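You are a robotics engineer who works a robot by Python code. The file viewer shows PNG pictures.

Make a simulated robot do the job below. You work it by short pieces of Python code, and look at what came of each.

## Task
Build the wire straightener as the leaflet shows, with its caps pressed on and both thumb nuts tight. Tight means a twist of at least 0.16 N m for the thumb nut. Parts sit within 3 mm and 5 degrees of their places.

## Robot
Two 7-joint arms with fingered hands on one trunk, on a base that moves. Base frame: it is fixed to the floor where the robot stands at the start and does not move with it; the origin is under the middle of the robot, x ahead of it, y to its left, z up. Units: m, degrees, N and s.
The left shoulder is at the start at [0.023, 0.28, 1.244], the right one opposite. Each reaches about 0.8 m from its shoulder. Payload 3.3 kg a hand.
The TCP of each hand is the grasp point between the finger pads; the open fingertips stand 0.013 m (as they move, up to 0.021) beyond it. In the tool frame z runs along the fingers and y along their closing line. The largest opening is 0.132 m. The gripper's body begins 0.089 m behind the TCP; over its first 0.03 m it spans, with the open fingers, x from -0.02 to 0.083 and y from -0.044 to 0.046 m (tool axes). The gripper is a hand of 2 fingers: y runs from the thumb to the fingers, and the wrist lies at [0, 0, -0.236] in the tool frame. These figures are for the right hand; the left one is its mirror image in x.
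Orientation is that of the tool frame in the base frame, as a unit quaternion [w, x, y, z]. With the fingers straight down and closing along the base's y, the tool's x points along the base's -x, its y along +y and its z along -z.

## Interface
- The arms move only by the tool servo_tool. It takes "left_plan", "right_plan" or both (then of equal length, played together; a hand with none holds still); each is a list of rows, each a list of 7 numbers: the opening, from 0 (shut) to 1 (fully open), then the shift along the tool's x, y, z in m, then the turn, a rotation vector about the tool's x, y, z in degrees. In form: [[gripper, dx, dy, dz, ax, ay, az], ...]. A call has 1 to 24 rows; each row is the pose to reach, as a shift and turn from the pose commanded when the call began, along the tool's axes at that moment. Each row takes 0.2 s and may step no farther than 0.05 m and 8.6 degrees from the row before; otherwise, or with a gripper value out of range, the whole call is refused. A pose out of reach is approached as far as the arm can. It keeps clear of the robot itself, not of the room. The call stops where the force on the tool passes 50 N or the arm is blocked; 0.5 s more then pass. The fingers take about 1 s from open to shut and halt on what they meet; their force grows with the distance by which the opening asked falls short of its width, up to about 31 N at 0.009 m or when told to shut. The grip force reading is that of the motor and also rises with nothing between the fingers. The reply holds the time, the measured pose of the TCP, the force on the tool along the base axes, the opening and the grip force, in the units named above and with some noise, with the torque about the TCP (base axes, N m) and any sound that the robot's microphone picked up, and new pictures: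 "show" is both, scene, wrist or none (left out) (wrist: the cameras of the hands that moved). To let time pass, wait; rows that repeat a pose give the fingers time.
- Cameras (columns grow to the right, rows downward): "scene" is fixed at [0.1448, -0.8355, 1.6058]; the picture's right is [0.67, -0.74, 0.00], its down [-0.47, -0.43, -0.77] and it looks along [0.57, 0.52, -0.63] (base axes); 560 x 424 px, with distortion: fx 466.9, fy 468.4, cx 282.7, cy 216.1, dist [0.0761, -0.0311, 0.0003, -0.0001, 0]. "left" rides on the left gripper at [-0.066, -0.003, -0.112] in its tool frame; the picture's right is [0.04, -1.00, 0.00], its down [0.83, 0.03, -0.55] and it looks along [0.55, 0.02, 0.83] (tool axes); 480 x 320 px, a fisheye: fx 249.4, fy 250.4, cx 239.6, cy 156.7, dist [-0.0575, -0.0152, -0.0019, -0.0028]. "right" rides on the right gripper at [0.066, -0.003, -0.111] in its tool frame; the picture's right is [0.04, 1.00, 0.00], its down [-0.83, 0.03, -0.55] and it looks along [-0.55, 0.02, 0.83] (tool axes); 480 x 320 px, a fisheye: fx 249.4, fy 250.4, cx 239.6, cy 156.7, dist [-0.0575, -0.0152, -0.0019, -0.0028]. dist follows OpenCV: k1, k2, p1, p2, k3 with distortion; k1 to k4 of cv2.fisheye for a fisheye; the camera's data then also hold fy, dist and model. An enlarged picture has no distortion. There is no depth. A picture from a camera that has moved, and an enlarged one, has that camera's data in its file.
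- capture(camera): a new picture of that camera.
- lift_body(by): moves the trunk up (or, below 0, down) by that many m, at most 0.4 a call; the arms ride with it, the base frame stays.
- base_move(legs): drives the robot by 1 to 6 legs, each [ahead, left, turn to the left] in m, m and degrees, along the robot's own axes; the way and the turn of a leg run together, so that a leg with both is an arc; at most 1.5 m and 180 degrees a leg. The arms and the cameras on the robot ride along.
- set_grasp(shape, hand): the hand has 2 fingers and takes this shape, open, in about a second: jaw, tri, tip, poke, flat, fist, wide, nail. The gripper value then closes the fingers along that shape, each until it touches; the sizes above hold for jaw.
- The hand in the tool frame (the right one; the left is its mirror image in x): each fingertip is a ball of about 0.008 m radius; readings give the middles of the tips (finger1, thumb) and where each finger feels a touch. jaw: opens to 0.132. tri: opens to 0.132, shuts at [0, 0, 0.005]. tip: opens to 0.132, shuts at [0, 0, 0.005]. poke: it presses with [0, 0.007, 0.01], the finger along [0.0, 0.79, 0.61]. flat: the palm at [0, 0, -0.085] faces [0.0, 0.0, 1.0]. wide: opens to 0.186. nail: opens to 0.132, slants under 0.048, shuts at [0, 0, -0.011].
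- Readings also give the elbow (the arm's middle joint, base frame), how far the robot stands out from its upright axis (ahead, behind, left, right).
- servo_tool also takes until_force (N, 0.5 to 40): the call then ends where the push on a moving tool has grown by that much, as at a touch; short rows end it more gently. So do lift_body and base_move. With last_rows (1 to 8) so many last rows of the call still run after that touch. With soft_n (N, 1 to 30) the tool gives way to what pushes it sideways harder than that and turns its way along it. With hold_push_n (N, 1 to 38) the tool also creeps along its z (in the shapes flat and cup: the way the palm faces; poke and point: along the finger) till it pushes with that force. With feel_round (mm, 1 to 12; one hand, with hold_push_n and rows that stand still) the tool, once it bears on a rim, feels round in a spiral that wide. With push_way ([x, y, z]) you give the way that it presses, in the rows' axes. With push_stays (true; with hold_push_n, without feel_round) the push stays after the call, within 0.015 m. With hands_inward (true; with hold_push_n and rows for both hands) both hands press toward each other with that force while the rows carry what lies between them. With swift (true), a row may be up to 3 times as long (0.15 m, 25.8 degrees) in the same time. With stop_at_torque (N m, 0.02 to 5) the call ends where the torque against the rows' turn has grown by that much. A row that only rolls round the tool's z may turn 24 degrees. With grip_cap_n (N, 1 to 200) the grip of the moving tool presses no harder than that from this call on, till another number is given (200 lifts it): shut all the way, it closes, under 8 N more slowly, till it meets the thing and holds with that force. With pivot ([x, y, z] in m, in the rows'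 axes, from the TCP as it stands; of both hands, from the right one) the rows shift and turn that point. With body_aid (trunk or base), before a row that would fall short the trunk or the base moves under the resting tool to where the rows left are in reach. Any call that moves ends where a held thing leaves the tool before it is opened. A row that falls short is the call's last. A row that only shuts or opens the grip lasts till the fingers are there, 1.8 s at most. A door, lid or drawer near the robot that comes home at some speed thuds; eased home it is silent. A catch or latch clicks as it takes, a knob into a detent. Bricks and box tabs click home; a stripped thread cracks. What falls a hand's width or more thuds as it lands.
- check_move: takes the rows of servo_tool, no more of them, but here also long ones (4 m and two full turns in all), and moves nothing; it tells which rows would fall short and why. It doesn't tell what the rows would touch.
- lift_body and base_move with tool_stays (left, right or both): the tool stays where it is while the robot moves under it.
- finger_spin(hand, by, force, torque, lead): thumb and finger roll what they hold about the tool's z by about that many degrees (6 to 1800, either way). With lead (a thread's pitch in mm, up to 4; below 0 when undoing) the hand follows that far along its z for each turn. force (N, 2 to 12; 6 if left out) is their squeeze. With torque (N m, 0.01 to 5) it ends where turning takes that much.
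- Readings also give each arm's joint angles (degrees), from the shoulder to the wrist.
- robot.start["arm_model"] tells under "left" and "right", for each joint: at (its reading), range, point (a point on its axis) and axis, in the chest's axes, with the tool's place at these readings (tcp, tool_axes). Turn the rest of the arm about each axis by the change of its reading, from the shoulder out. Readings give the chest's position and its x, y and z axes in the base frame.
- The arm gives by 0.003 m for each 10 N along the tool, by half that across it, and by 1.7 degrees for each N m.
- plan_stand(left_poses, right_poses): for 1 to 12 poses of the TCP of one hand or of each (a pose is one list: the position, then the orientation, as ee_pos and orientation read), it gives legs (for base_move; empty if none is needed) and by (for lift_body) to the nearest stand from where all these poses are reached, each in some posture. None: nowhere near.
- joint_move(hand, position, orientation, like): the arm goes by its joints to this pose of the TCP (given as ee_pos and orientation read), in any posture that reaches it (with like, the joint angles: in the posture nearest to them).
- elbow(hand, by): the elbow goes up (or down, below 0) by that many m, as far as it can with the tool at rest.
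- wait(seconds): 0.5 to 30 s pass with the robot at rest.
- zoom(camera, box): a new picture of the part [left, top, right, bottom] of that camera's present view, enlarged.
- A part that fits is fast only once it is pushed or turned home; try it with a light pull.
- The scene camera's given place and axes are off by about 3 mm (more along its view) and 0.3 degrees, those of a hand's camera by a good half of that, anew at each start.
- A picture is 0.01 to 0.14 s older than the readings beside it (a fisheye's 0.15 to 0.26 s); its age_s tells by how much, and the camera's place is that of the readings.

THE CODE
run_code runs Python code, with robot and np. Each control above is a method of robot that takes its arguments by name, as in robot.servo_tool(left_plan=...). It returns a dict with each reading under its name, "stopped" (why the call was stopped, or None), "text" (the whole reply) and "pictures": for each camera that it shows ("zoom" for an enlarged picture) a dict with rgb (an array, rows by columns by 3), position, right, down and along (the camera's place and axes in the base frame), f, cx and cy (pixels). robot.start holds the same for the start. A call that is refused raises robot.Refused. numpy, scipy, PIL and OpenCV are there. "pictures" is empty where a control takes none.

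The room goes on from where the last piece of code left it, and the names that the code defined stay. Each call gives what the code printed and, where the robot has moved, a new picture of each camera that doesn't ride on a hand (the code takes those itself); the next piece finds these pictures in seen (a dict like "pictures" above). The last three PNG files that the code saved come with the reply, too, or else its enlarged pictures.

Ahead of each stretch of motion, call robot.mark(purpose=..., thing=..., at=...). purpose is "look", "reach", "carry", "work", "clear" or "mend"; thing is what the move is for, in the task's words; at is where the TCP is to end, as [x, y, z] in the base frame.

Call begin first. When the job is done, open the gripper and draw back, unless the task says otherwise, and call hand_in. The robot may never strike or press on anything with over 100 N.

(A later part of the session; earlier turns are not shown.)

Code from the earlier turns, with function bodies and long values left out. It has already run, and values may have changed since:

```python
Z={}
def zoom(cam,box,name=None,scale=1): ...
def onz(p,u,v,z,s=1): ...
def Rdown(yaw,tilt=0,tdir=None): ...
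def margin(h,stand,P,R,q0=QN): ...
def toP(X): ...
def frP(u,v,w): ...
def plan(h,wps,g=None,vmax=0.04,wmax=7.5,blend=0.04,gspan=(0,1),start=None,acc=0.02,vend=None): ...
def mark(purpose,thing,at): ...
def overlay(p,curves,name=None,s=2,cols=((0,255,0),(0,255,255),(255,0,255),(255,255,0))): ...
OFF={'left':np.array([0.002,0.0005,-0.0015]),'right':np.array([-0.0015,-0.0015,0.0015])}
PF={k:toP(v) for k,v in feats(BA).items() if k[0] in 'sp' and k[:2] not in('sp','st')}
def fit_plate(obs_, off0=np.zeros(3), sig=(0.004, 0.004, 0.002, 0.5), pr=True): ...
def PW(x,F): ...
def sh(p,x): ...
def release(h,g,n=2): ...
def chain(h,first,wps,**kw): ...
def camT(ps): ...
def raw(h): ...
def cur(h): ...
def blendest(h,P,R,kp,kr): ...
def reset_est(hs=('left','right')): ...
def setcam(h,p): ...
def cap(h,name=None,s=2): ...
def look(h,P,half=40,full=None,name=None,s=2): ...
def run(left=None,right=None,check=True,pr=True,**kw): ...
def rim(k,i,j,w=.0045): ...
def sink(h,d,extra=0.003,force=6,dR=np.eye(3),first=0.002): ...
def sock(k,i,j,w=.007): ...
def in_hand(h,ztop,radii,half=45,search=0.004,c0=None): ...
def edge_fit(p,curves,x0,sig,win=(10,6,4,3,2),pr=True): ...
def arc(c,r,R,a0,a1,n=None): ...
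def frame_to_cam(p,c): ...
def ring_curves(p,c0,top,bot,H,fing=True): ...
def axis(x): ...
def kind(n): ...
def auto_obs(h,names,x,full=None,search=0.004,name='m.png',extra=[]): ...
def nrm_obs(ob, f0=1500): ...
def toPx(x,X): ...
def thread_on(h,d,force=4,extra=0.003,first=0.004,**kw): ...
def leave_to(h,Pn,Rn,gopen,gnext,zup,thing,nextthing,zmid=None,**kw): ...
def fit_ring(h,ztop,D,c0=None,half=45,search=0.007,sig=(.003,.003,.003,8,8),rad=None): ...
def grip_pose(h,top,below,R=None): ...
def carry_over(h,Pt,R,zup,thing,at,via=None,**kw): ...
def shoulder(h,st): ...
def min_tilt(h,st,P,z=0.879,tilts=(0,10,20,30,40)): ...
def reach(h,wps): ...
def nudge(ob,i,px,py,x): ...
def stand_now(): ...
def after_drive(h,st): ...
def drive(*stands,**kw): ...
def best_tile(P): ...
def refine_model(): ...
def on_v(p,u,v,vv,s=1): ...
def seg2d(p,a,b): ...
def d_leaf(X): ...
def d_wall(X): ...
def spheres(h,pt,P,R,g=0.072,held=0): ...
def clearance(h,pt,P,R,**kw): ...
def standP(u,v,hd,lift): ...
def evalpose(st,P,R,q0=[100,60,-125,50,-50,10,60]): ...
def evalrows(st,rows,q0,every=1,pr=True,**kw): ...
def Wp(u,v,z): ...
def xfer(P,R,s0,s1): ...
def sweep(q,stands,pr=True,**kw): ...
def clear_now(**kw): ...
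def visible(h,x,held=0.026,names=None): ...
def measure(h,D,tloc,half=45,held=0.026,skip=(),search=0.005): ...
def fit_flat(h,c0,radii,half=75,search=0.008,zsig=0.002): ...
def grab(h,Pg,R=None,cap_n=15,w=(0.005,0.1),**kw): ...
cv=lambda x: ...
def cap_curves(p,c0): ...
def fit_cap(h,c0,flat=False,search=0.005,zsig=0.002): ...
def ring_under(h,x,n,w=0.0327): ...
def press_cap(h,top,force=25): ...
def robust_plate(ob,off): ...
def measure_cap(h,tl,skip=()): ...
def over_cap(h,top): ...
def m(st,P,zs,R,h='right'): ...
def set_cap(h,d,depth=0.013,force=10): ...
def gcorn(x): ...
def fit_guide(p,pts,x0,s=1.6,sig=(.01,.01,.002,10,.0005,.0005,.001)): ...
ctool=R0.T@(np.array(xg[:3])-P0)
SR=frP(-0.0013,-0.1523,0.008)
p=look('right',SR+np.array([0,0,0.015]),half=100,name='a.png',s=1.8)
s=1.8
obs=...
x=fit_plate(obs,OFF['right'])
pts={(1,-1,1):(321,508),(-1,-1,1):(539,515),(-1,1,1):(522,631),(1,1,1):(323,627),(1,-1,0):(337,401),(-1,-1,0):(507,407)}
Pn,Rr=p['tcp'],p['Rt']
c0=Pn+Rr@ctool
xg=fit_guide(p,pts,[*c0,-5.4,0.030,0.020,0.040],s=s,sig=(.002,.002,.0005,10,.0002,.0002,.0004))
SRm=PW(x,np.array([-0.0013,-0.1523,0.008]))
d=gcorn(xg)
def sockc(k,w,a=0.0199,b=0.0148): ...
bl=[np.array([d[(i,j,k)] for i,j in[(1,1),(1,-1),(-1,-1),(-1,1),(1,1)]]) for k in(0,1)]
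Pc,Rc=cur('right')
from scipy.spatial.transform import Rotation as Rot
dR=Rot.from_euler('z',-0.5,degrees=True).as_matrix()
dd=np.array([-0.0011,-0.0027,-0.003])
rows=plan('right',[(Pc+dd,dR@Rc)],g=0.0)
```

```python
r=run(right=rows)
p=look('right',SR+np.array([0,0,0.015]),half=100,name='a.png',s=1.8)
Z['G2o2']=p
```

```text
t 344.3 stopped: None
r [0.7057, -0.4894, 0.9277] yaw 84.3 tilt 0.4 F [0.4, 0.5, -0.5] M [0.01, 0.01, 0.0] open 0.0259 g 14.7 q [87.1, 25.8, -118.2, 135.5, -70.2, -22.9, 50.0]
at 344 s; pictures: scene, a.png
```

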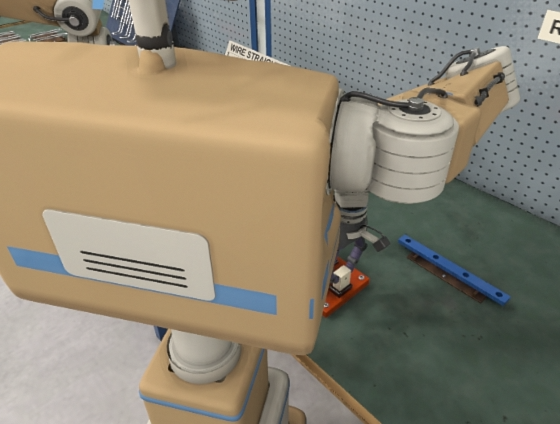

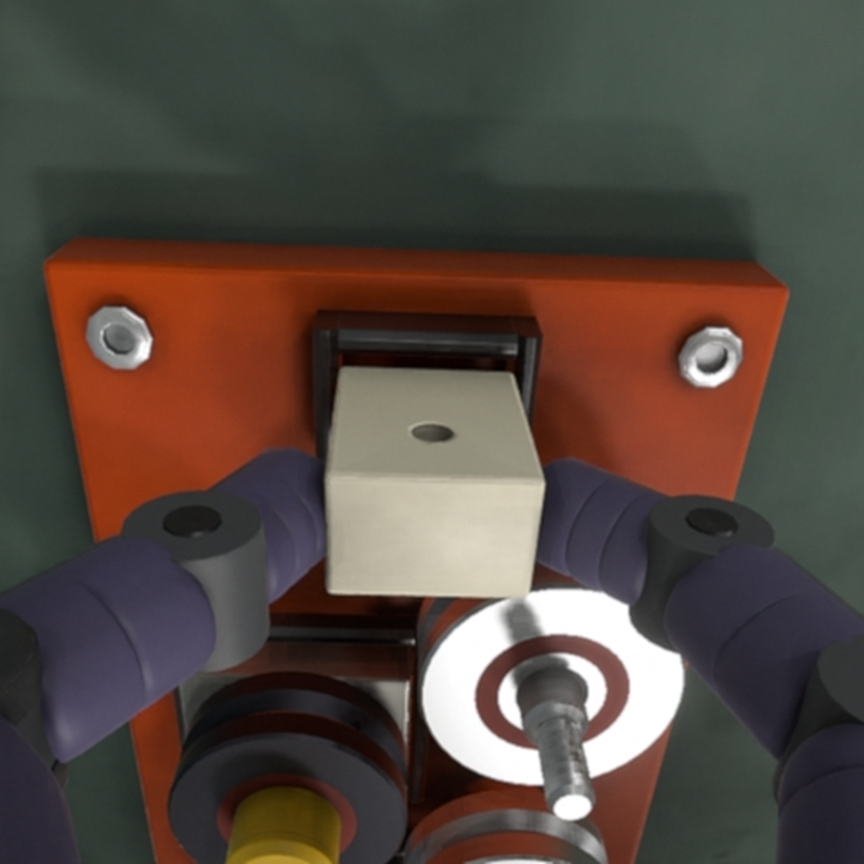

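```python
obs=[(p,PF['sBR'],119,338,s),(p,PF['sFR'],711,357,s),(p,PF['p4'],572,806,s),(p,sock(-1,1,-1,0.008),312,328,s),(p,sock(-1,-1,-1,0.008),543,336,s)]
x=fit_plate(obs,OFF['right'])
pts={(1,-1,1):(325,473),(-1,-1,1):(545,478),(-1,1,1):(530,597),(1,1,1):(328,595),(1,-1,0):(340,366),(-1,-1,0):(513,371)}
Pn,Rr=p['tcp'],p['Rt']
c0=Pn+Rr@ctool
xg=fit_guide(p,pts,[*c0,-5.4,0.030,0.020,0.040],s=s,sig=(.002,.002,.0005,10,.0002,.0002,.0004))
SRm=PW(x,np.array([-0.0013,-0.1523,0.008]))
print('socket',SRm,'block bottom',xg[:2],xg[2]-xg[6],'d',SRm[:2]-xg[:2], 'x',x)
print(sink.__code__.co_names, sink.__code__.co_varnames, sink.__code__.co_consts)
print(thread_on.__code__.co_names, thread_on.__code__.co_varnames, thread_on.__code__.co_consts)
```

```text
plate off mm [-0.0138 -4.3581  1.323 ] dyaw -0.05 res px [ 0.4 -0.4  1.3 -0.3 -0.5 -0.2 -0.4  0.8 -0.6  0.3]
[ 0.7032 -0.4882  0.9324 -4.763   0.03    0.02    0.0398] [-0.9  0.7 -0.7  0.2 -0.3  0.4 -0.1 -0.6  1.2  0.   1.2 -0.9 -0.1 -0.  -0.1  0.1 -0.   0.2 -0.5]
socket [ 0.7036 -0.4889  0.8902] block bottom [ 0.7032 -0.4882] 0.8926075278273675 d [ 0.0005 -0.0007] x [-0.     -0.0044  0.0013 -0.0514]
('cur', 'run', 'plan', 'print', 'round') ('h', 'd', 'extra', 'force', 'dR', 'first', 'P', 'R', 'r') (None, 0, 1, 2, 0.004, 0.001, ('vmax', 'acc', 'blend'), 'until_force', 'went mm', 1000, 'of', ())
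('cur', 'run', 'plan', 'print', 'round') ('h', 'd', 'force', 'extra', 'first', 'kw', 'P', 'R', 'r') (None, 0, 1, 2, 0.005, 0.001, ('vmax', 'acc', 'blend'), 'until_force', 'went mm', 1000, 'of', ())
at 344 s; pictures: none, as the robot has not moved
```

```python
Pc,Rc=cur('right')
dR=Rot.from_euler('z',-0.55,degrees=True).as_matrix()
rows=plan('right',[(Pc+np.array([0.0004,-0.0006,-0.001]),dR@Rc),(Pc+np.array([0.0004,-0.0006,-0.0165]),dR@Rc)],g=0.0,vmax=0.004,acc=0.004,blend=0.001)
r=run(right=rows,until_force=6)
print('went',(cur('right')[0]-Pc)*1000)
p=look('right',SR+np.array([0,0,0.015]),half=100,name='a.png',s=1.8)
```

```text
t 345.7 stopped: None
r [0.708, -0.486, 0.913] yaw 83.8 tilt 0.4 F [0.6, -0.2, 5.3] M [-0.05, 0.06, 0.0] open 0.0266 g 15.1 q [84.5, 26.0, -118.8, 132.7, -69.1, -24.7, 47.3]
went [  0.9872   0.3031 -16.1337]
at 346 s; pictures: scene, a.png
```

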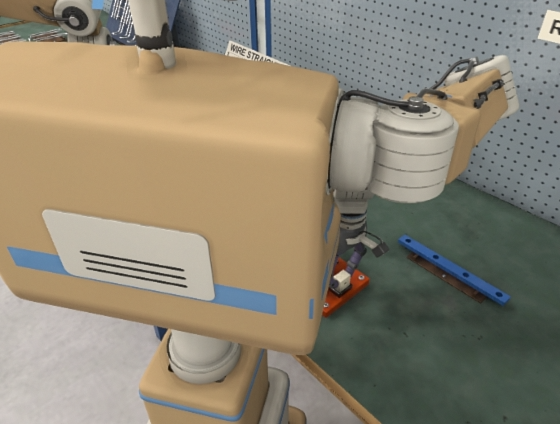

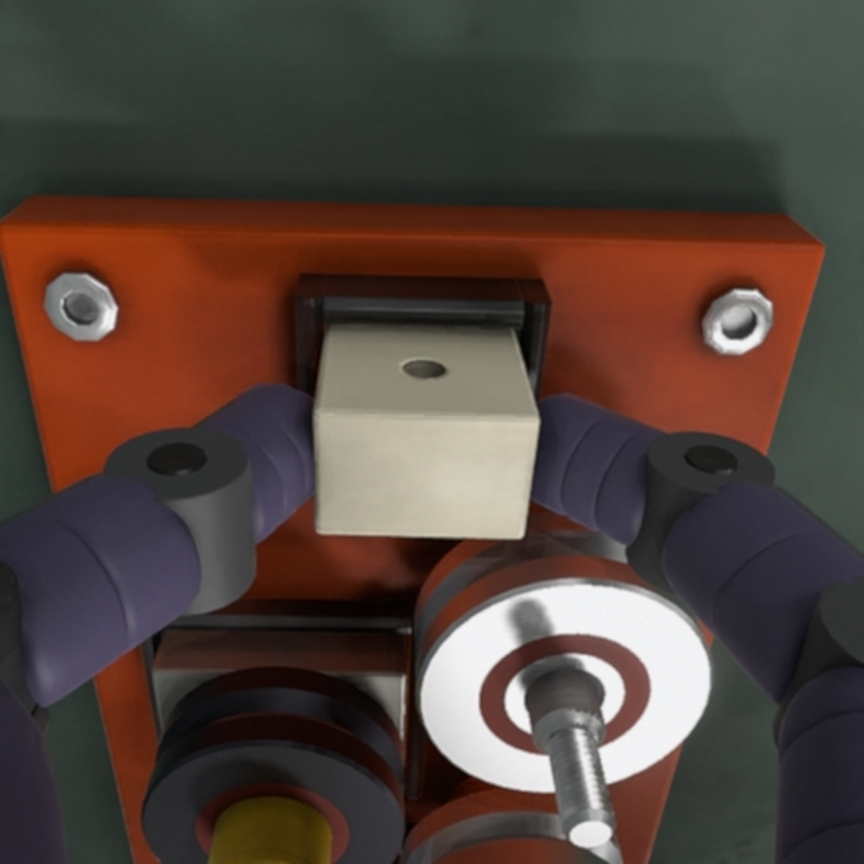

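```python
obs=[(p,PF['sBR'],81,306,s),(p,PF['sFR'],737,321,s),(p,PF['p4'],592,834,s),(p,sock(-1,1,-1,0.008),295,295,s),(p,sock(-1,-1,-1,0.008),552,302,s)]
x=fit_plate(obs,OFF['right'])
pts={(1,-1,1):(313,413),(-1,-1,1):(541,418),(-1,1,1):(526,540),(1,1,1):(315,534)}
Pn,Rr=p['tcp'],p['Rt']
c0=Pn+Rr@ctool
xg=fit_guide(p,pts,[*c0,-5.4,0.030,0.020,0.040],s=s,sig=(.004,.004,.004,10,.00005,.00005,.0004))
SRm=PW(x,np.array([-0.0013,-0.1523,0.0]))
print('rel',(xg[:3]-SRm)*1000)
for nm,st in dict(H=standP(-0.297,-0.06,60,0.1)).items(): print(nm,st)
print(stand_now())
```

```text
plate off mm [ 0.1417 -3.7141  0.1736] dyaw -0.01 res px [-0.   0.1  3.3 -0.3 -1.8 -1.2 -1.1  1.4 -0.1  0.2]
[ 0.7039 -0.4881  0.9172 -5.7141  0.03    0.02    0.04  ] [ 0.  -0.8  0.  -0.3 -0.8  0.2  0.8  1.  -0.1 -0.1  0.2 -0.   0.2 -0.2  0. ]
rel [ 0.0233  0.1983 36.1636]
H (0.41802938096595177, -0.3649730003382496, 60, 0.1)
(0.4146, -0.4033, 27.8, 0.08699999999999997)
at 346 s; pictures: none, as the robot has not moved
```

```python
H=standP(-0.297,-0.06,60,0.1)
SL=frP(-0.0013,0.1523,0.008)
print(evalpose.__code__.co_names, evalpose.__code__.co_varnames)
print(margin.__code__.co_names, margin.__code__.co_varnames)
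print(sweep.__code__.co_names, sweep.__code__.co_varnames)
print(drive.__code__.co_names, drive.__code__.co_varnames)
def ev(st,P,yaw,tilt=0):
    return evalpose(st,np.array(P,float),Rdown(yaw))
for st in [H,standP(-0.297,-0.08,55,0.1),standP(-0.297,-0.1,50,0.1),standP(-0.297,-0.1,45,0.1),stand_now()]:
    print(np.round(st,3))
    for nm,P,yaw in [('g1',[1.0685,-0.2698,0.8975],-23),('g1b',[1.0685,-0.2698,0.8975],66.7),('SL',SL+[0,0,0.025],84.6),('SL-',SL+[0,0,0.025],-95.4),('SL0',SL+[0,0,0.025],-5.4),('bar',[0.9097,-0.6219,0.885],84.7),('BM',frP(-0.0264,0,0.04),84.6)]:
        print('  ',nm,ev(st,P,yaw))
```

```text
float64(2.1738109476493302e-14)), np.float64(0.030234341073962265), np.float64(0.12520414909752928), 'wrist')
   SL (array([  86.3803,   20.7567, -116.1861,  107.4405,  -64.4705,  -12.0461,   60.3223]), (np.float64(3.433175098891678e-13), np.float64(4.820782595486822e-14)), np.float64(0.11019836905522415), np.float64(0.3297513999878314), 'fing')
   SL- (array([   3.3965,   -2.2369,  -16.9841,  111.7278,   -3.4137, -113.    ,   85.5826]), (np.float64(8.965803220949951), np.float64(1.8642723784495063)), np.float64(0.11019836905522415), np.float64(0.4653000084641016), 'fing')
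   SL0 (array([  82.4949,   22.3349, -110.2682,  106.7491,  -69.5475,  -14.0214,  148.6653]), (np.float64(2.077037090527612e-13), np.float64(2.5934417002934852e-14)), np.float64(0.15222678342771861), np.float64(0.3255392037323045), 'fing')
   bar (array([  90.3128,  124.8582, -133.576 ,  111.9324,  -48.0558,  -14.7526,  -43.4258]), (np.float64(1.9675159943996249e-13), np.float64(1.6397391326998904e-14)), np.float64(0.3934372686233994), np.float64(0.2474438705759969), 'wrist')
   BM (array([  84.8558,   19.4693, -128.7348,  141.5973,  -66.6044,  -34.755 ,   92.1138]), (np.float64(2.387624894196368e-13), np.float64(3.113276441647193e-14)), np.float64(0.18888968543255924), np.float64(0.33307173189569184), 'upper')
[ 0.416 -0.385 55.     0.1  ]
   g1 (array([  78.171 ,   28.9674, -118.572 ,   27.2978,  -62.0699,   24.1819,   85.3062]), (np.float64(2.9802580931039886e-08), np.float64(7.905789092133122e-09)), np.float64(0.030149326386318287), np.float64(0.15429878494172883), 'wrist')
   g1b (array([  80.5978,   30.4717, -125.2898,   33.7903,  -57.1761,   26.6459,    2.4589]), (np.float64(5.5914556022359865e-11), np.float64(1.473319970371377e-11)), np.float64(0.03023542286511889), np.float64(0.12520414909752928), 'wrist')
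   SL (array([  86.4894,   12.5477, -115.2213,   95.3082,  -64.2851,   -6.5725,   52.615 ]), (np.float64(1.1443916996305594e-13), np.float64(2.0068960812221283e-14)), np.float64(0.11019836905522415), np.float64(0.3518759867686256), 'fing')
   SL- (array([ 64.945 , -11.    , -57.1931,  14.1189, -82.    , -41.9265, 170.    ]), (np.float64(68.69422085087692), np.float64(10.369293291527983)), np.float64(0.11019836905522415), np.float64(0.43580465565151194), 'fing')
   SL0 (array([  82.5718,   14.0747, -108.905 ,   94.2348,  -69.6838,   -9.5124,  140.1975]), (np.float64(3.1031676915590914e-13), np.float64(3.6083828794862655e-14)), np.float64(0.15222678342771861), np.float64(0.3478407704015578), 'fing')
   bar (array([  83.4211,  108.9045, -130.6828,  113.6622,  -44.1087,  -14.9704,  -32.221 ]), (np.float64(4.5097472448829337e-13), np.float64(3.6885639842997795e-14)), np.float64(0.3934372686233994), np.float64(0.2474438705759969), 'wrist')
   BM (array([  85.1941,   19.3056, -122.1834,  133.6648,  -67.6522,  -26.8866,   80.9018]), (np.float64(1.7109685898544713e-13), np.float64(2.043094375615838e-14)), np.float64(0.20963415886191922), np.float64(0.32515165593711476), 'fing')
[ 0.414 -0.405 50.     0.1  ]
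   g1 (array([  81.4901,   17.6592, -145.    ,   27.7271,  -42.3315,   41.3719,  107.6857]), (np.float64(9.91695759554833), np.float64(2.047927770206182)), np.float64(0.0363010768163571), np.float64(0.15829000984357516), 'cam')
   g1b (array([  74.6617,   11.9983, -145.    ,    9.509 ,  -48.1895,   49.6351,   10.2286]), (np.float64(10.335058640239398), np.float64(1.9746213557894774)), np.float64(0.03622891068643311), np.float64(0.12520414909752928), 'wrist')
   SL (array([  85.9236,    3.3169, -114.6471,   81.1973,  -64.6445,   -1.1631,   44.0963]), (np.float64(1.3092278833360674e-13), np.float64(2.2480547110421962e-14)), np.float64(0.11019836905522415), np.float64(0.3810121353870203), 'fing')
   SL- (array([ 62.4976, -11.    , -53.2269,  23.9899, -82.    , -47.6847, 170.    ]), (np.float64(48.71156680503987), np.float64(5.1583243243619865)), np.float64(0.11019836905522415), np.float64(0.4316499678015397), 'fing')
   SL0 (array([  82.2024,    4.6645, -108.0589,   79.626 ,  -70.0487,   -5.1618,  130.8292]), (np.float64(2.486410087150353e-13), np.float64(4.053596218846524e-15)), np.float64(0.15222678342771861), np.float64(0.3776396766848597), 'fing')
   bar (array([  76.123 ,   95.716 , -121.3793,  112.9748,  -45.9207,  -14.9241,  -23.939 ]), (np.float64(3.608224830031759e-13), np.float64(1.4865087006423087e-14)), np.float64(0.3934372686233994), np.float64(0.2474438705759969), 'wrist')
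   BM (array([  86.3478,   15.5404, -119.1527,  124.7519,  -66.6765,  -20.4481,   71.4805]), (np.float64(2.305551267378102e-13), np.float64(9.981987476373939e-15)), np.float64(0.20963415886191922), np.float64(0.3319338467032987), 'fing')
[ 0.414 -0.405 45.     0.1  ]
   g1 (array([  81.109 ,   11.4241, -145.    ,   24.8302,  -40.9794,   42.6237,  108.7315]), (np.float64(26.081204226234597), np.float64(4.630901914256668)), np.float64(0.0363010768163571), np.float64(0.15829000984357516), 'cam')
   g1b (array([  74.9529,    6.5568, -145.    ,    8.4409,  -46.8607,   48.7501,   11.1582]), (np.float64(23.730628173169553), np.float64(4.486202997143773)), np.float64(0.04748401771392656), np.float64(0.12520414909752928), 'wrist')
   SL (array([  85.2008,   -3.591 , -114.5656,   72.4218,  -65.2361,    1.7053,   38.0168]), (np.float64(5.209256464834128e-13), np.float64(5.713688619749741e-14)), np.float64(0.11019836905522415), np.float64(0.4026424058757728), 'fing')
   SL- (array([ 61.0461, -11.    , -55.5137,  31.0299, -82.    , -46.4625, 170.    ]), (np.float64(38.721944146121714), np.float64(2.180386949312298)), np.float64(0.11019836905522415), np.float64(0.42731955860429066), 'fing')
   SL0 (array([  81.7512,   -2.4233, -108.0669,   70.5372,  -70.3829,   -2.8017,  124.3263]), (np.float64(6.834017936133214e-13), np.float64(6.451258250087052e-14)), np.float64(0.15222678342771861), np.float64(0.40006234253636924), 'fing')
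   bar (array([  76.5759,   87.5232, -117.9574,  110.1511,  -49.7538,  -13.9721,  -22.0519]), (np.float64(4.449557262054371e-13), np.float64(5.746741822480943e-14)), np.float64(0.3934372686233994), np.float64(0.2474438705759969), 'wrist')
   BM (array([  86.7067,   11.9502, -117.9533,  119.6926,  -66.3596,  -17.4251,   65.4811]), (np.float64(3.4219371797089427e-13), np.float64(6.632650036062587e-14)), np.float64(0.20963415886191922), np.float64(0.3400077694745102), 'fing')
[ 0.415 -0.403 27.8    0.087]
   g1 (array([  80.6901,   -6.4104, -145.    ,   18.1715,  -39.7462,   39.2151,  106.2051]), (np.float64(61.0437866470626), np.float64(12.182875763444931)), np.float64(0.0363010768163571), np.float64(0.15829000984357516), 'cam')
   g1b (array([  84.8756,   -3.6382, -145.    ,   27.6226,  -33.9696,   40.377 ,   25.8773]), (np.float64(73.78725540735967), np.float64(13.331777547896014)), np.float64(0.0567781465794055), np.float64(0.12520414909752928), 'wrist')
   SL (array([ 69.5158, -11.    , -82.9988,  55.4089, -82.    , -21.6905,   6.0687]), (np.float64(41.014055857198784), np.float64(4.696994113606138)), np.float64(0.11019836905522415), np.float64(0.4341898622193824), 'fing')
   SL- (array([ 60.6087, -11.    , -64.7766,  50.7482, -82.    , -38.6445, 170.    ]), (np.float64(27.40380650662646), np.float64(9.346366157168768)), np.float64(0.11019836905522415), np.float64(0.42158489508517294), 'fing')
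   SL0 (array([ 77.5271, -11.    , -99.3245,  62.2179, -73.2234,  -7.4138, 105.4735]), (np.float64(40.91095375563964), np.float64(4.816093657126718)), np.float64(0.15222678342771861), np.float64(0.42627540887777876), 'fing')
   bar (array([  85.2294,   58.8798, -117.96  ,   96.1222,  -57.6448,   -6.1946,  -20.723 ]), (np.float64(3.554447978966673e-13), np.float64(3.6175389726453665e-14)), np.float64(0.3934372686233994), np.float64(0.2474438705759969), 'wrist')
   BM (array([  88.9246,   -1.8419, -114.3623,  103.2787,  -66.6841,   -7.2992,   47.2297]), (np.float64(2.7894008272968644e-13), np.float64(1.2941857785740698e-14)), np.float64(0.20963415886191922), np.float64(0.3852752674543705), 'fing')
at 346 s; pictures: none, as the robot has not moved
```

```python
am=robot.start['arm_model']['right']
try:
    print([j['range'] for j in am['joints']])
except Exception as e:
    print(am.keys() if hasattr(am,'keys') else am)
print(margin('right',H,np.array([1.0685,-0.2698,0.8975]),Rdown(-23)))
def evs(st,items):
    out=[]
    for nm,P,yaw in items:
        e=evalpose(st,np.array(P,float),Rdown(yaw))
        out.append(f"{nm} q{np.round(e[0]).astype(int).tolist()} err{e[1][0]:.1f} cl{e[2]:.3f}")
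    return out
items=[('g1',[1.0685,-0.2698,0.8975],-23),('SL',SL+[0,0,0.025],84.6),('bar',[0.9097,-0.6219,0.885],84.7),('BM',frP(-0.0264,0,0.04),84.6),('BMup',frP(-0.0264,0,0.085),84.6)]
for a in [(-0.297,-0.06,60),(-0.297,-0.08,60),(-0.297,-0.08,57),(-0.297,-0.1,60),(-0.297,-0.12,62)]:
    for lift in (0.087,):
        print(a,lift);print('\n'.join('   '+t for t in evs(standP(*a,lift),items)))
```

```text
dict_keys(['at', 'range', 'point', 'axis', 'slides', 'tcp', 'tool_axes'])
18.95633842848663
(-0.297, -0.06, 60) 0.087
   g1 q[80, 51, -108, 56, -64, 8, 91] err0.0 cl0.030
   SL q[89, 21, -116, 109, -65, -11, 62] err0.0 cl0.110
   bar q[89, 126, -129, 114, -51, -14, -43] err0.0 cl0.393
   BM q[99, 8, -145, 142, -44, -32, 91] err5.0 cl0.210
   BMup q[111, 6, -145, 142, -38, -18, 90] err23.7 cl0.225
(-0.297, -0.08, 60) 0.087
   g1 q[80, 46, -109, 49, -65, 11, 90] err0.0 cl0.030
   SL q[89, 19, -116, 104, -65, -8, 59] err0.0 cl0.110
   bar q[89, 123, -130, 116, -51, -16, -38] err0.0 cl0.393
   BM q[88, 20, -125, 141, -68, -29, 91] err0.0 cl0.198
   BMup q[113, 5, -145, 142, -36, -18, 90] err13.8 cl0.225
(-0.297, -0.08, 57) 0.087
   g1 q[80, 38, -111, 39, -65, 15, 86] err0.0 cl0.030
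   SL q[89, 15, -115, 100, -65, -6, 56] err0.0 cl0.110
   bar q[87, 116, -129, 116, -50, -15, -34] err0.0 cl0.393
   BM q[88, 20, -123, 138, -68, -27, 86] err0.0 cl0.207
   BMup q[115, 3, -145, 142, -35, -18, 89] err6.7 cl0.225
(-0.297, -0.1, 60) 0.087
   g1 q[80, 40, -111, 40, -65, 15, 88] err0.0 cl0.030
   SL q[89, 17, -115, 98, -65, -6, 56] err0.0 cl0.110
   bar q[88, 119, -130, 117, -50, -17, -33] err0.0 cl0.393
   BM q[88, 21, -122, 137, -68, -26, 87] err0.0 cl0.209
   BMup q[115, 4, -145, 142, -35, -18, 91] err3.7 cl0.225
(-0.297, -0.12, 62) 0.087
   g1 q[80, 39, -112, 36, -65, 17, 88] err0.0 cl0.030
   SL q[89, 17, -115, 95, -64, -4, 55] err0.0 cl0.110
   bar q[88, 119, -130, 118, -50, -18, -30] err0.0 cl0.393
   BM q[88, 22, -121, 135, -68, -24, 86] err0.0 cl0.210
   BMup q[100, 20, -122, 142, -65, -16, 92] err0.0 cl0.225
at 346 s; pictures: none, as the robot has not moved
```

```python
H=standP(-0.297,-0.115,61,0.087)
Pc,Rc=cur('right')
Pq=np.array([0.82,-0.51,0.985])
mark('clear','guide',Pq)
release('right',0.34)
rows=plan('right',[(Pc+np.array([0.003,0,0.03]),Rc),(Pc+np.array([0.05,-0.015,0.06]),Rdown(72)),(Pq,Rdown(52))],g=0.38,blend=0.02)
r=run(right=rows)
q=r['right']['joints'] if 'right' in r and 'joints' in r['right'] else None
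print([k for k in r.keys()])
```

```text
t 347.6 stopped: None
r [0.8191, -0.5102, 0.9839] yaw 51.8 tilt 0.3 F [-0.3, 0.5, -0.2] M [-0.03, 0.01, -0.01] open 0.0505 g 0.0 q [100.6, 44.4, -114.4, 125.2, -71.5, -4.2, 54.6]
['stopped', 'text', 'clock', 'left_ee_pos', 'left_orientation', 'left_wrist_force', 'left_ft_torque', 'left_opening', 'left_grasp_force', 'left_shape', 'left_fingertips', 'left_joint angles', 'left_elbow', 'right_ee_pos', 'right_orientation', 'right_wrist_force', 'right_ft_torque', 'right_opening', 'right_grasp_force', 'right_shape', 'right_fingertips', 'right_joint angles', 'right_elbow', "right joints allow a turn about the tool's z of", 'trunk travel left (down, up)', 'robot x, y, heading', 'stands out', 'chest position', 'chest axes', 'pictures']
at 348 s; pictures: scene
```

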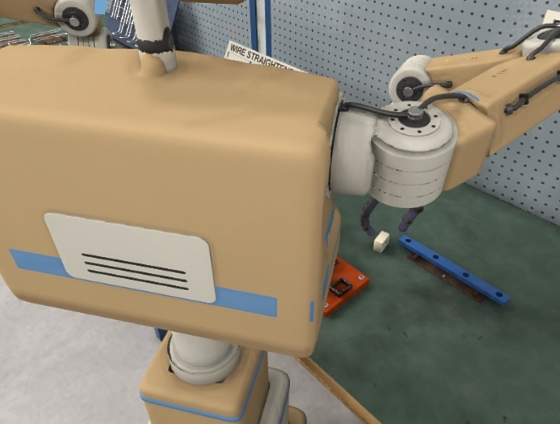

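```python
print(r['text'])
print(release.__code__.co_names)
p=cap('right','a.png')
z=zoom('scene',[300,190,460,330],'b.png')
```

```text
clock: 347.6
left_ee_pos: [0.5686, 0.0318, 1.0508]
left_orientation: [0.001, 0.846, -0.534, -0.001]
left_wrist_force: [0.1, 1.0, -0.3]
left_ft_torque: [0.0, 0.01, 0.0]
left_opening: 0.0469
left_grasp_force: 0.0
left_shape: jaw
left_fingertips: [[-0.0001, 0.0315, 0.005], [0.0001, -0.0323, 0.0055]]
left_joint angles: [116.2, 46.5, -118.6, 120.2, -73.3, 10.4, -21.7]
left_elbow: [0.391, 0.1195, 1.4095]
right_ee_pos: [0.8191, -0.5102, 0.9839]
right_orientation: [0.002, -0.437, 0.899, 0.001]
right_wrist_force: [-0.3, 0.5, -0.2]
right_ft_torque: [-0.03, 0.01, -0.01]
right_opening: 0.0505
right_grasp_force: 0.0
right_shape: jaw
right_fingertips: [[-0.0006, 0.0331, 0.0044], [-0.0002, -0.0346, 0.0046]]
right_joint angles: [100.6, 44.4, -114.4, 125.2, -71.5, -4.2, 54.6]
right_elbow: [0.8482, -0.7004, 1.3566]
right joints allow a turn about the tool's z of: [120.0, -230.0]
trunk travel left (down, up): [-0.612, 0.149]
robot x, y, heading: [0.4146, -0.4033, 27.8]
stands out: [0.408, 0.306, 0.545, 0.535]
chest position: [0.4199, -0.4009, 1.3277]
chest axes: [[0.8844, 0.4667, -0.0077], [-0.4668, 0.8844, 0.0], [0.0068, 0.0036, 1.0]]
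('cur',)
at 348 s; pictures: a.png, b.png
```

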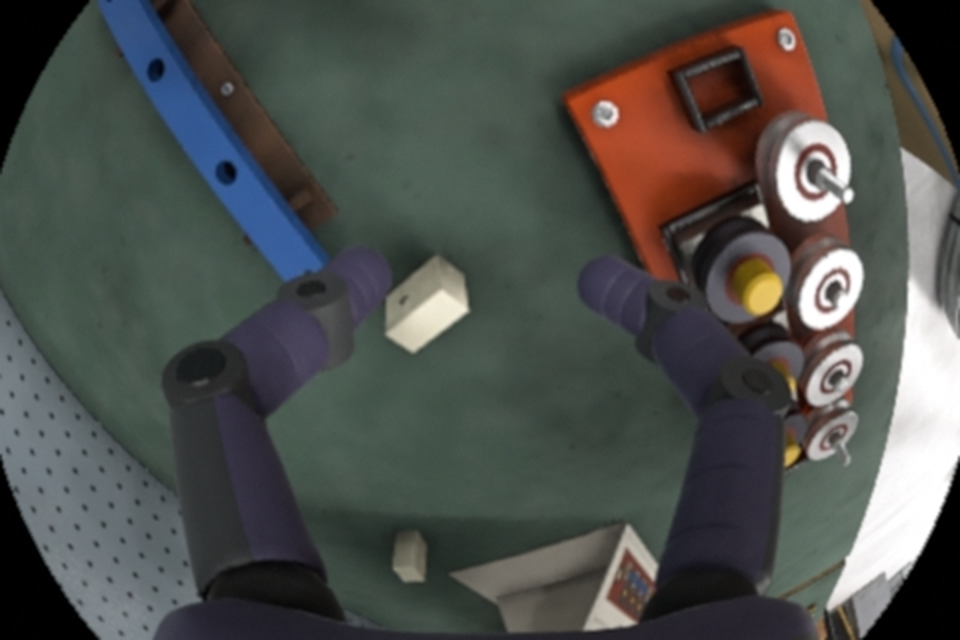

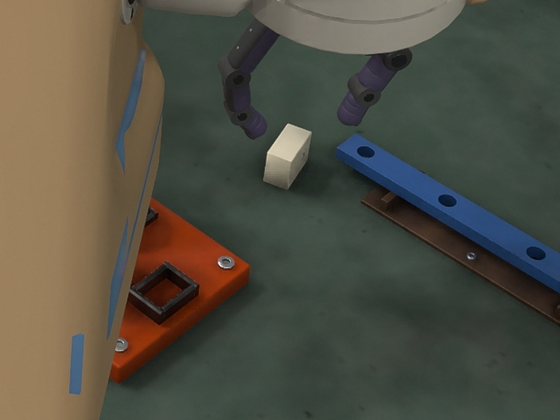

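```python
c=onz(p,427,310,0.885,2); print(c)
p=look('right',c,half=40,name='a.png',s=1.6); Z['G2f']=p
z=zoom('scene',[362,224,402,260],'b.png'); Z['G2fs']=z
print(z['rgb'].shape)
print(am['range'])
```

```text
[ 0.8834 -0.4682  0.885 ]
(420, 560, 3)
[[-66.0, 170.0], [-13, 147.0], [-147.0, 147.0], [2.0, 144.0], [-84.0, 84.0], [-115.0, 115.0], [-172.0, 172.0]]
at 348 s; pictures: a.png, b.png
```

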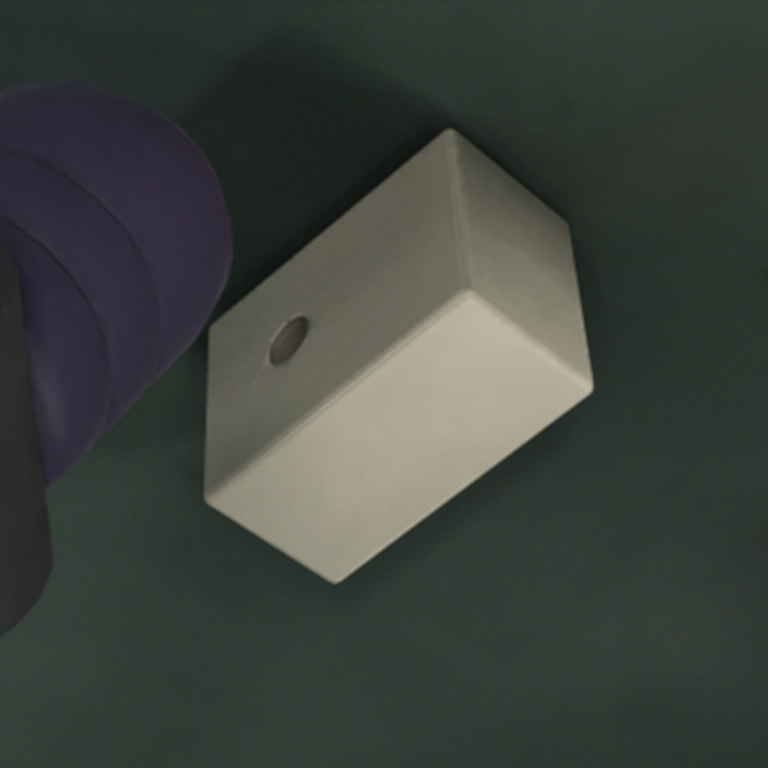

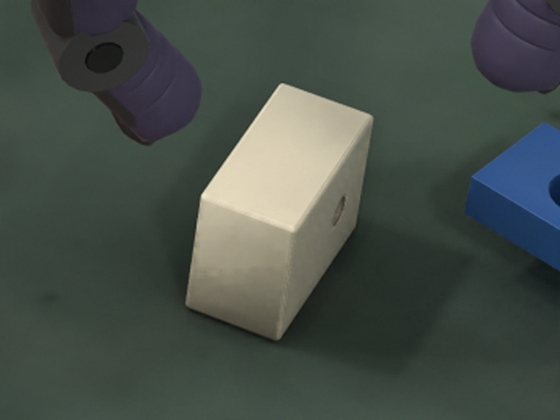

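```python
pts={(1,-1,1):(203,499),(1,1,1):(336,586),(-1,1,1):(595,389),(-1,-1,1):(467,290),(-1,-1,0):(450,126),(-1,1,0):(571,224),(1,-1,0):(209,326)}
xl=fit_guide(p,pts,[0.883,-0.468,0.892,30,0.040,0.020,0.030],s=1.6,sig=(.02,.02,.002,30,.0003,.0003,.0003))
tdir=np.array([np.cos(np.radians(xl[3])),np.sin(np.radians(xl[3])),0]); ndir=np.cross([0,0,1],tdir)
Cb=np.array(xl[:3])-[0,0,0.015]
print('centre',Cb,toP(Cb))
def Rtilt(lean,alpha,camup=True):
    # wrist leans toward horizontal direction 'lean' by alpha; closing axis horizontal
    a=np.radians(alpha); l=np.array([np.cos(np.radians(lean)),np.sin(np.radians(lean)),0])
    zz=-np.cos(a)*np.array([0,0,1.])-np.sin(a)*l
    xx=np.sin(a)*np.array([0,0,1.])-np.cos(a)*l
    if not camup: xx=-xx
    return np.c_[xx,np.cross(zz,xx),zz]
st=stand_now()
q_now=r['right_joint angles']
for al in (20,30,45,60):
    for cu in (True,False):
        R=Rtilt(xl[3],al,cu)
        e=evalpose(st,Cb+tdir*0.008,R,q0=q_now)
        print('pick',al,cu,np.round(e[0]).astype(int),round(e[1][0],1),round(e[1][1],1))
```

```text
[ 0.884  -0.4682  0.8956  7.9315  0.0394  0.0191  0.0318] [ -6.9  -4.6  -6.9   5.1  -9.6  -1.  -13.1 -11.6  11.6   1.2  10.6   7.6  18.2   5.3   0.1  -0.    1.8  -0.7  -2.   -3.1   6.1]
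centre [ 0.884  -0.4682  0.8806] [ 0.1766 -0.1191 -0.0002]
pick 20 True [  81   17 -122   47  -70   31   52] 0.0 0.0
pick 20 False [  85   17 -133   54  -58   38 -118] 0.0 0.0
pick 30 True [  82    9 -145   39  -55   60   60] 13.8 2.7
pick 30 False [  83   10 -145   42  -53   58 -118] 11.4 2.7
pick 45 True [  80   10 -145   38  -52   71   62] 52.6 11.4
pick 45 False [  79    9 -145   34  -52   75 -117] 58.5 13.3
pick 60 True [  76   10 -145   32  -60   81   54] 74.9 20.1
pick 60 False [  77   15 -145   36  -31   85  -96] 76.0 23.2
at 348 s; pictures: none, as the robot has not moved
```

```python
xl=fit_guide(p,pts,[0.883,-0.468,0.892,30,0.040,0.020,0.030],s=1.6,sig=(.02,.02,.002,30,.01,.01,.01))
print(p['position'],p['along'],p['right'],p['f'],p['cx'],p['cy'],p['rgb'].shape)
for k,uv in pts.items(): print(k,onz(p,*uv,0.892 if k[2] else 0.862,1.6))
for uv,zz in [((280,83),0.891),((374,115),0.891),((294,231),0.891),((201,196),0.891),((185,306),0.861),((277,342),0.861),((356,226),0.861)]:
    print(uv,onz(z,*uv,zz,1))
```

```text
[ 0.8861 -0.4662  0.892   7.8585  0.04    0.0192  0.0337] [ -6.4  -3.2  -7.4   5.8 -10.6   0.5 -13.1  -9.3  12.2  -0.3   9.9   5.2  19.7   2.6   0.2   0.1   0.   -0.7  -0.   -0.1   0.4]
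[ 0.781  -0.5646  1.0955] [ 0.3244  0.4502 -0.8319] [-0.8118  0.584  -0.0005] 1443.6 401.2 250.1 (480, 480, 3)
(1, -1, 1) [ 0.9068 -0.4719  0.892 ]
(1, 1, 1) [ 0.9028 -0.4542  0.892 ]
(-1, 1, 1) [ 0.8636 -0.4585  0.892 ]
(-1, -1, 1) [ 0.867 -0.476  0.892]
(-1, -1, 0) [ 0.8679 -0.481   0.862 ]
(-1, 1, 0) [ 0.8644 -0.4629  0.862 ]
(1, -1, 0) [ 0.9077 -0.4769  0.862 ]
(280, 83) [ 0.9041 -0.4599  0.891 ]
(374, 115) [ 0.9084 -0.4789  0.891 ]
(294, 231) [ 0.8692 -0.4855  0.891 ]
(201, 196) [ 0.8657 -0.4668  0.891 ]
(185, 306) [ 0.8667 -0.4668  0.861 ]
(277, 342) [ 0.8702 -0.4858  0.861 ]
(356, 226) [ 0.9092 -0.4793  0.861 ]
at 348 s; pictures: none, as the robot has not moved
```

```python
w_=robot.wait(seconds=1.0)
p=look('right',c,half=40,name='a.png',s=1.6); Z['G2f']=p
z=zoom('scene',[362,224,402,260],'b.png'); Z['G2fs']=z
```

```text
at 349 s; pictures: scene, a.png, b.png
```

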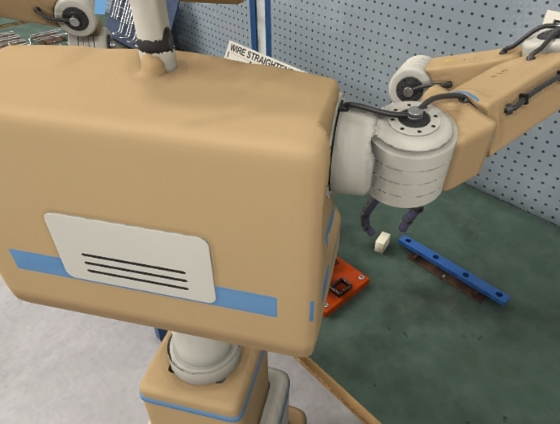

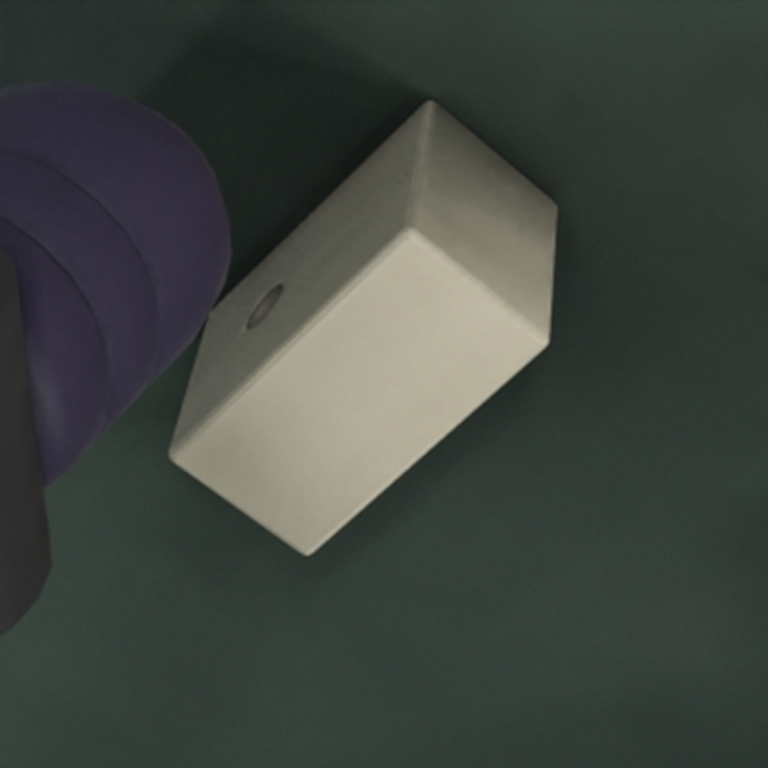

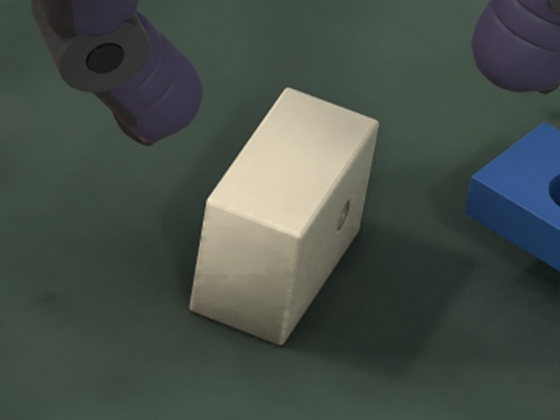

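```python
pts={(1,-1,1):(167,457),(1,1,1):(307,557),(-1,1,1):(551,343),(-1,-1,1):(411,229),(-1,-1,0):(430,98),(-1,1,0):(559,206)}
xl=fit_guide(p,pts,[0.883,-0.468,0.892,10,0.040,0.020,0.030],s=1.6,sig=(.02,.02,.002,30,.0003,.0003,.0003))
tdir=np.array([np.cos(np.radians(xl[3])),np.sin(np.radians(xl[3])),0]); ndir=np.cross([0,0,1],tdir)
Cb=np.array(xl[:3])-[0,0,0.015]
print('centre',Cb,toP(Cb))
def ikq(st,P,R,q0s=([100,44,-114,125,-71,-4,55],[80,20,-110,60,-60,30,60],[60,40,-60,60,0,60,0],[100,60,-125,50,-50,10,-100])):
    best=None
    for q0 in q0s:
        e=evalpose(st,P,R,q0=q0)
        sc=e[1][0]+e[1][1]
        if best is None or sc<best[0]-0.01: best=(sc,e)
    return best[1]
for nm,st in [('G',stand_now()),('H',H)]:
  for al in (20,30,45,60):
    R=Rtilt(xl[3],al,True)
    e=ikq(st,Cb+tdir*0.008,R)
    print(nm,'pick',al,np.round(e[0]).astype(int),round(e[1][0],1),round(e[1][1],1))
  for lean in (-5.4,174.6):
   for al in (30,45,60,70):
    for cu in (False,True):
      R=Rtilt(lean,al,cu)
      e=ikq(st,SR+[0,0,0.02],R)
      print(nm,'SR lean',lean,al,cu,np.round(e[0]).astype(int),round(e[1][0],1),round(e[1][1],1))
```

```text
[ 0.8862 -0.471   0.8897  9.7686  0.0399  0.0198  0.0299] [ 0.1 -0.2 -0.   0.6 -0.2  0.3 -1.1 -0.4  1.2 -0.1  0.2 -0.1  0.2 -0.2 -1.2 -0.  -0.3 -0.7 -0.3]
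centre [ 0.8862 -0.471   0.8747] [ 0.1791 -0.1218 -0.0062]
G pick 20 [  80   15 -123   44  -70   33   49] 0.0 0.0
G pick 30 [  77    6 -145   28  -63   63   49] 16.4 3.2
G pick 45 [  80   10 -145   38  -58   67   54] 43.7 11.0
G pick 60 [  82   15 -145   49  -48   69   65] 72.1 20.5
G SR lean -5.4 30 False [  81   40 -114  108  -58   13  -81] 0.0 0.0
G SR lean -5.4 30 True [  77   41 -108  108  -63   12   98] 0.0 0.0
G SR lean -5.4 45 False [  79   36 -119   90  -57   35  -93] 0.0 0.0
G SR lean -5.4 45 True [  74   37 -111   89  -64   32   83] 0.0 0.0
G SR lean -5.4 60 False [  77   25 -132   69  -52   62 -103] 0.0 0.0
G SR lean -5.4 60 True [  73   25 -124   64  -66   59   66] 0.0 0.0
G SR lean -5.4 70 False [  72   17 -145   54  -41   84 -103] 0.0 0.0
G SR lean -5.4 70 True [  71   15 -144   51  -49   85   70] 0.0 0.0
G SR lean 174.6 30 False [ -36  -11  -44  132   82  -32 -123] 16.8 5.9
G SR lean 174.6 30 True [  86  -11 -137  132  -82  -34    3] 21.3 7.5
G SR lean 174.6 45 False [ -36  -11  -51  123   82  -14 -113] 1.3 0.5
G SR lean 174.6 45 True [  86  -11 -141  128  -82  -35    1] 51.3 17.9
G SR lean 174.6 60 False [-38 -10 -51 108  76   4 -96] 0.0 0.0
G SR lean 174.6 60 True [-39 -10 -50 108  75   5  83] 0.0 0.0
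G SR lean 174.6 70 False [-37 -11 -49  96  77  16 -86] 0.0 0.0
G SR lean 174.6 70 True [-37 -11 -49  96  77  16  94] 0.0 0.0
H pick 20 [  70   78 -108   99  -59    9   69] 0.0 0.0
H pick 30 [  70   72 -111   84  -63   24   61] 0.0 0.0
H pick 45 [  69   53 -128   52  -68   56   43] 0.0 0.0
H pick 60 [  65   44 -145   41  -53   82   49] 18.7 5.9
H SR lean -5.4 30 False [  60   84 -114  135  -41   -8  -80] 0.0 0.0
H SR lean -5.4 30 True [  56   85 -109  135  -42   -8  100] 0.0 0.0
H SR lean -5.4 45 False [  59   83 -115  120  -38   17  -89] 0.0 0.0
H SR lean -5.4 45 True [  53   83 -108  120  -39   17   90] 0.0 0.0
H SR lean -5.4 60 False [  56   76 -117  103  -36   40  -96] 0.0 0.0
H SR lean -5.4 60 True [  48   76 -107  103  -40   39   82] 0.0 0.0
H SR lean -5.4 70 False [  54   69 -122   91  -33   56 -100] 0.0 0.0
H SR lean -5.4 70 True [  44   69 -107   90  -43   54   75] 0.0 0.0
H SR lean 174.6 30 False [-58 -11 -40 142  82 -22 -97] 12.4 4.7
H SR lean 174.6 30 True [  75  -11 -143  142  -82  -27   48] 29.8 10.9
H SR lean 174.6 45 False [-57 -11 -44 128  82  -4 -85] 12.0 4.7
H SR lean 174.6 45 True [  75  -11 -143  133  -82  -17   42] 49.1 18.5
H SR lean 174.6 60 False [-56 -11 -42 115  82  10 -74] 19.8 7.6
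H SR lean 174.6 60 True [  75  -11 -145  127  -82   -9   40] 67.3 27.2
H SR lean 174.6 70 False [-55 -11 -40 108  82  17 -68] 29.0 10.7
H SR lean 174.6 70 True [  76  -11 -145  130  -82   -7   46] 70.5 35.1
at 349 s; pictures: none, as the robot has not moved
```

```python
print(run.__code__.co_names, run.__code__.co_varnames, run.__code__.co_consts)
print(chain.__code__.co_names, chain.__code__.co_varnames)
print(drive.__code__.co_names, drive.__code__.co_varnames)
print(sweep(r['right_joint angles'],[stand_now(),H]))
Pc,Rc=cur('right')
Ph,Rh=xfer(Pc,Rc,stand_now(),H); print(Ph, np.degrees(np.arctan2(-Rh[1,0],-Rh[0,0])))
Rp=Rtilt(xl[3],25,False)
tipc=Cb+tdir*0.006+[0,0,0.004]
Pp=tipc-Rp[:,2]*0.005
Ppre=Pp-Rp[:,2]*0.035
for P_,R_ in[(Ppre,Rp),(Pp,Rp),(Pp+[0,0,0.06],Rp),(SR+[0,0,0.02],Rtilt(-5.4,65,True)),(SR+[0,0,0.05],Rtilt(-5.4,65,True))]:
    e=ikq(H,P_,R_); print(np.round(P_,3),np.round(e[0]).astype(int),round(e[1][0],1),e[2:])
print(np.degrees(Rot.from_matrix(Rh.T@Rp).as_rotvec()))
```

```text
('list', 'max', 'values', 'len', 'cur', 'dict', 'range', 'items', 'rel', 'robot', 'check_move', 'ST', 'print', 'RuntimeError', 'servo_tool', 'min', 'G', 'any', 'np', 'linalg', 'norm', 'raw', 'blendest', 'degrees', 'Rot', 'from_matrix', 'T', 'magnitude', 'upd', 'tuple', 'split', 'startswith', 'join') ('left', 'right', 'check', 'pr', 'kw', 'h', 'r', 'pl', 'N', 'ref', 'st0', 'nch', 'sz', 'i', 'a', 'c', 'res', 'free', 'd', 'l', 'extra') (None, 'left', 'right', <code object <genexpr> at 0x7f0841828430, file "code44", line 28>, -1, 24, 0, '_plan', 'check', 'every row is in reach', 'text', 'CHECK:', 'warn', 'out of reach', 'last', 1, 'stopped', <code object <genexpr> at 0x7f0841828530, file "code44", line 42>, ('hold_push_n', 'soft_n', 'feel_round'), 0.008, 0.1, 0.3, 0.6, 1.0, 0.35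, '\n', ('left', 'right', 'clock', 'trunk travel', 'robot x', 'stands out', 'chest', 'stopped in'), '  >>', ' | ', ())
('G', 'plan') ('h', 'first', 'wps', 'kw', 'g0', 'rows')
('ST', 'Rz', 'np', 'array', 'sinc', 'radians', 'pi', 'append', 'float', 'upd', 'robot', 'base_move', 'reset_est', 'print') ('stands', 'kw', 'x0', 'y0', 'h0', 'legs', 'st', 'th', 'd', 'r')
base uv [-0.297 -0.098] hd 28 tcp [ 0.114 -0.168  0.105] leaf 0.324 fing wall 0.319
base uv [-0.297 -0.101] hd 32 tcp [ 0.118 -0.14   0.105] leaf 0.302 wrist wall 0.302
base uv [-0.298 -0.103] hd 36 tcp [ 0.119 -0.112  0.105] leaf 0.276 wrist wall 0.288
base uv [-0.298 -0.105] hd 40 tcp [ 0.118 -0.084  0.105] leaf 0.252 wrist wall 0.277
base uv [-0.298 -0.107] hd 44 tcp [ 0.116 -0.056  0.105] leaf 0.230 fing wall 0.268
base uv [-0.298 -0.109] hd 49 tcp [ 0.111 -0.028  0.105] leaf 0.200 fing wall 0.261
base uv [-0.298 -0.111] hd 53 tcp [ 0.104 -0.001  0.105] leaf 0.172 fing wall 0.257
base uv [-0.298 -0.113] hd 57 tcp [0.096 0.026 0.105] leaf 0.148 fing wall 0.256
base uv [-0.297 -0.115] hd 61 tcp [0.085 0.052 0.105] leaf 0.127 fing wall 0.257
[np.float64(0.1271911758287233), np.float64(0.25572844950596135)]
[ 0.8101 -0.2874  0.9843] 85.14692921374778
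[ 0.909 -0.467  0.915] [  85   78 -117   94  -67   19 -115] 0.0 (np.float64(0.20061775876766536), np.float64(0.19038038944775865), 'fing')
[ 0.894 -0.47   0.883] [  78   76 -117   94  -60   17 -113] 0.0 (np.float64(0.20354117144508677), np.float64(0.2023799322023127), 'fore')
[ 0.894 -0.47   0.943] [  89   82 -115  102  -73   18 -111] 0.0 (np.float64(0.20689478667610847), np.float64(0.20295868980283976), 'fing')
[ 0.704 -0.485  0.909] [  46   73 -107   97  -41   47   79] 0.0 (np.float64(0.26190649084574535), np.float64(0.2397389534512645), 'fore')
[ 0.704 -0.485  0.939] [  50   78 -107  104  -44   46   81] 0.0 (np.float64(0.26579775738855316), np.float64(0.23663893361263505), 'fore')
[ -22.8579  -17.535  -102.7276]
at 349 s; pictures: none, as the robot has not moved
```

```python
mark('mend','guide',Ppre)
drive(H)
print(stand_now())
Pc,Rc=cur('right')
Pmid=Ppre+np.array([0.0,0.03,0.04])
rows=plan('right',[(Ppre+np.array([0.005,0.005,0.025]),Rp),(Ppre,Rp)],g=0.26,blend=0.02)
print(len(rows))
r=run(right=rows)
p=look('right',Cb,half=75,name='a.png',s=1.6); Z['G2p']=p
```

```text
t 350.7 stopped: None
l [0.3048, 0.0288, 1.0524] yaw 148.3 tilt 0.0 F [0.6, -0.3, -1.0] M [0.03, -0.01, -0.01] open 0.0469 g 0.0 q [116.2, 46.6, -118.6, 120.2, -73.3, 10.4, -21.8]
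r [0.8112, -0.2891, 0.9845] yaw 85.1 tilt 0.4 F [1.1, 0.6, 0.6] M [-0.02, -0.03, 0.02] open 0.0506 g 0.0 q [100.5, 44.3, -114.5, 125.1, -71.5, -4.2, 54.5]
base [0.4104, -0.423, 60.8] [-0.609, 0.152]
(0.4104, -0.423, 60.8, 0.08399999999999996)
17
t 355.2 stopped: None
r [0.9092, -0.4672, 0.9126] yaw -170.6 tilt 25.0 F [1.2, -0.6, 0.3] M [0.03, -0.01, -0.02] open 0.0341 g 0.1 q [88.4, 77.2, -122.6, 94.9, -65.2, 20.0, -113.3]
at 355 s; pictures: scene, a.png
```

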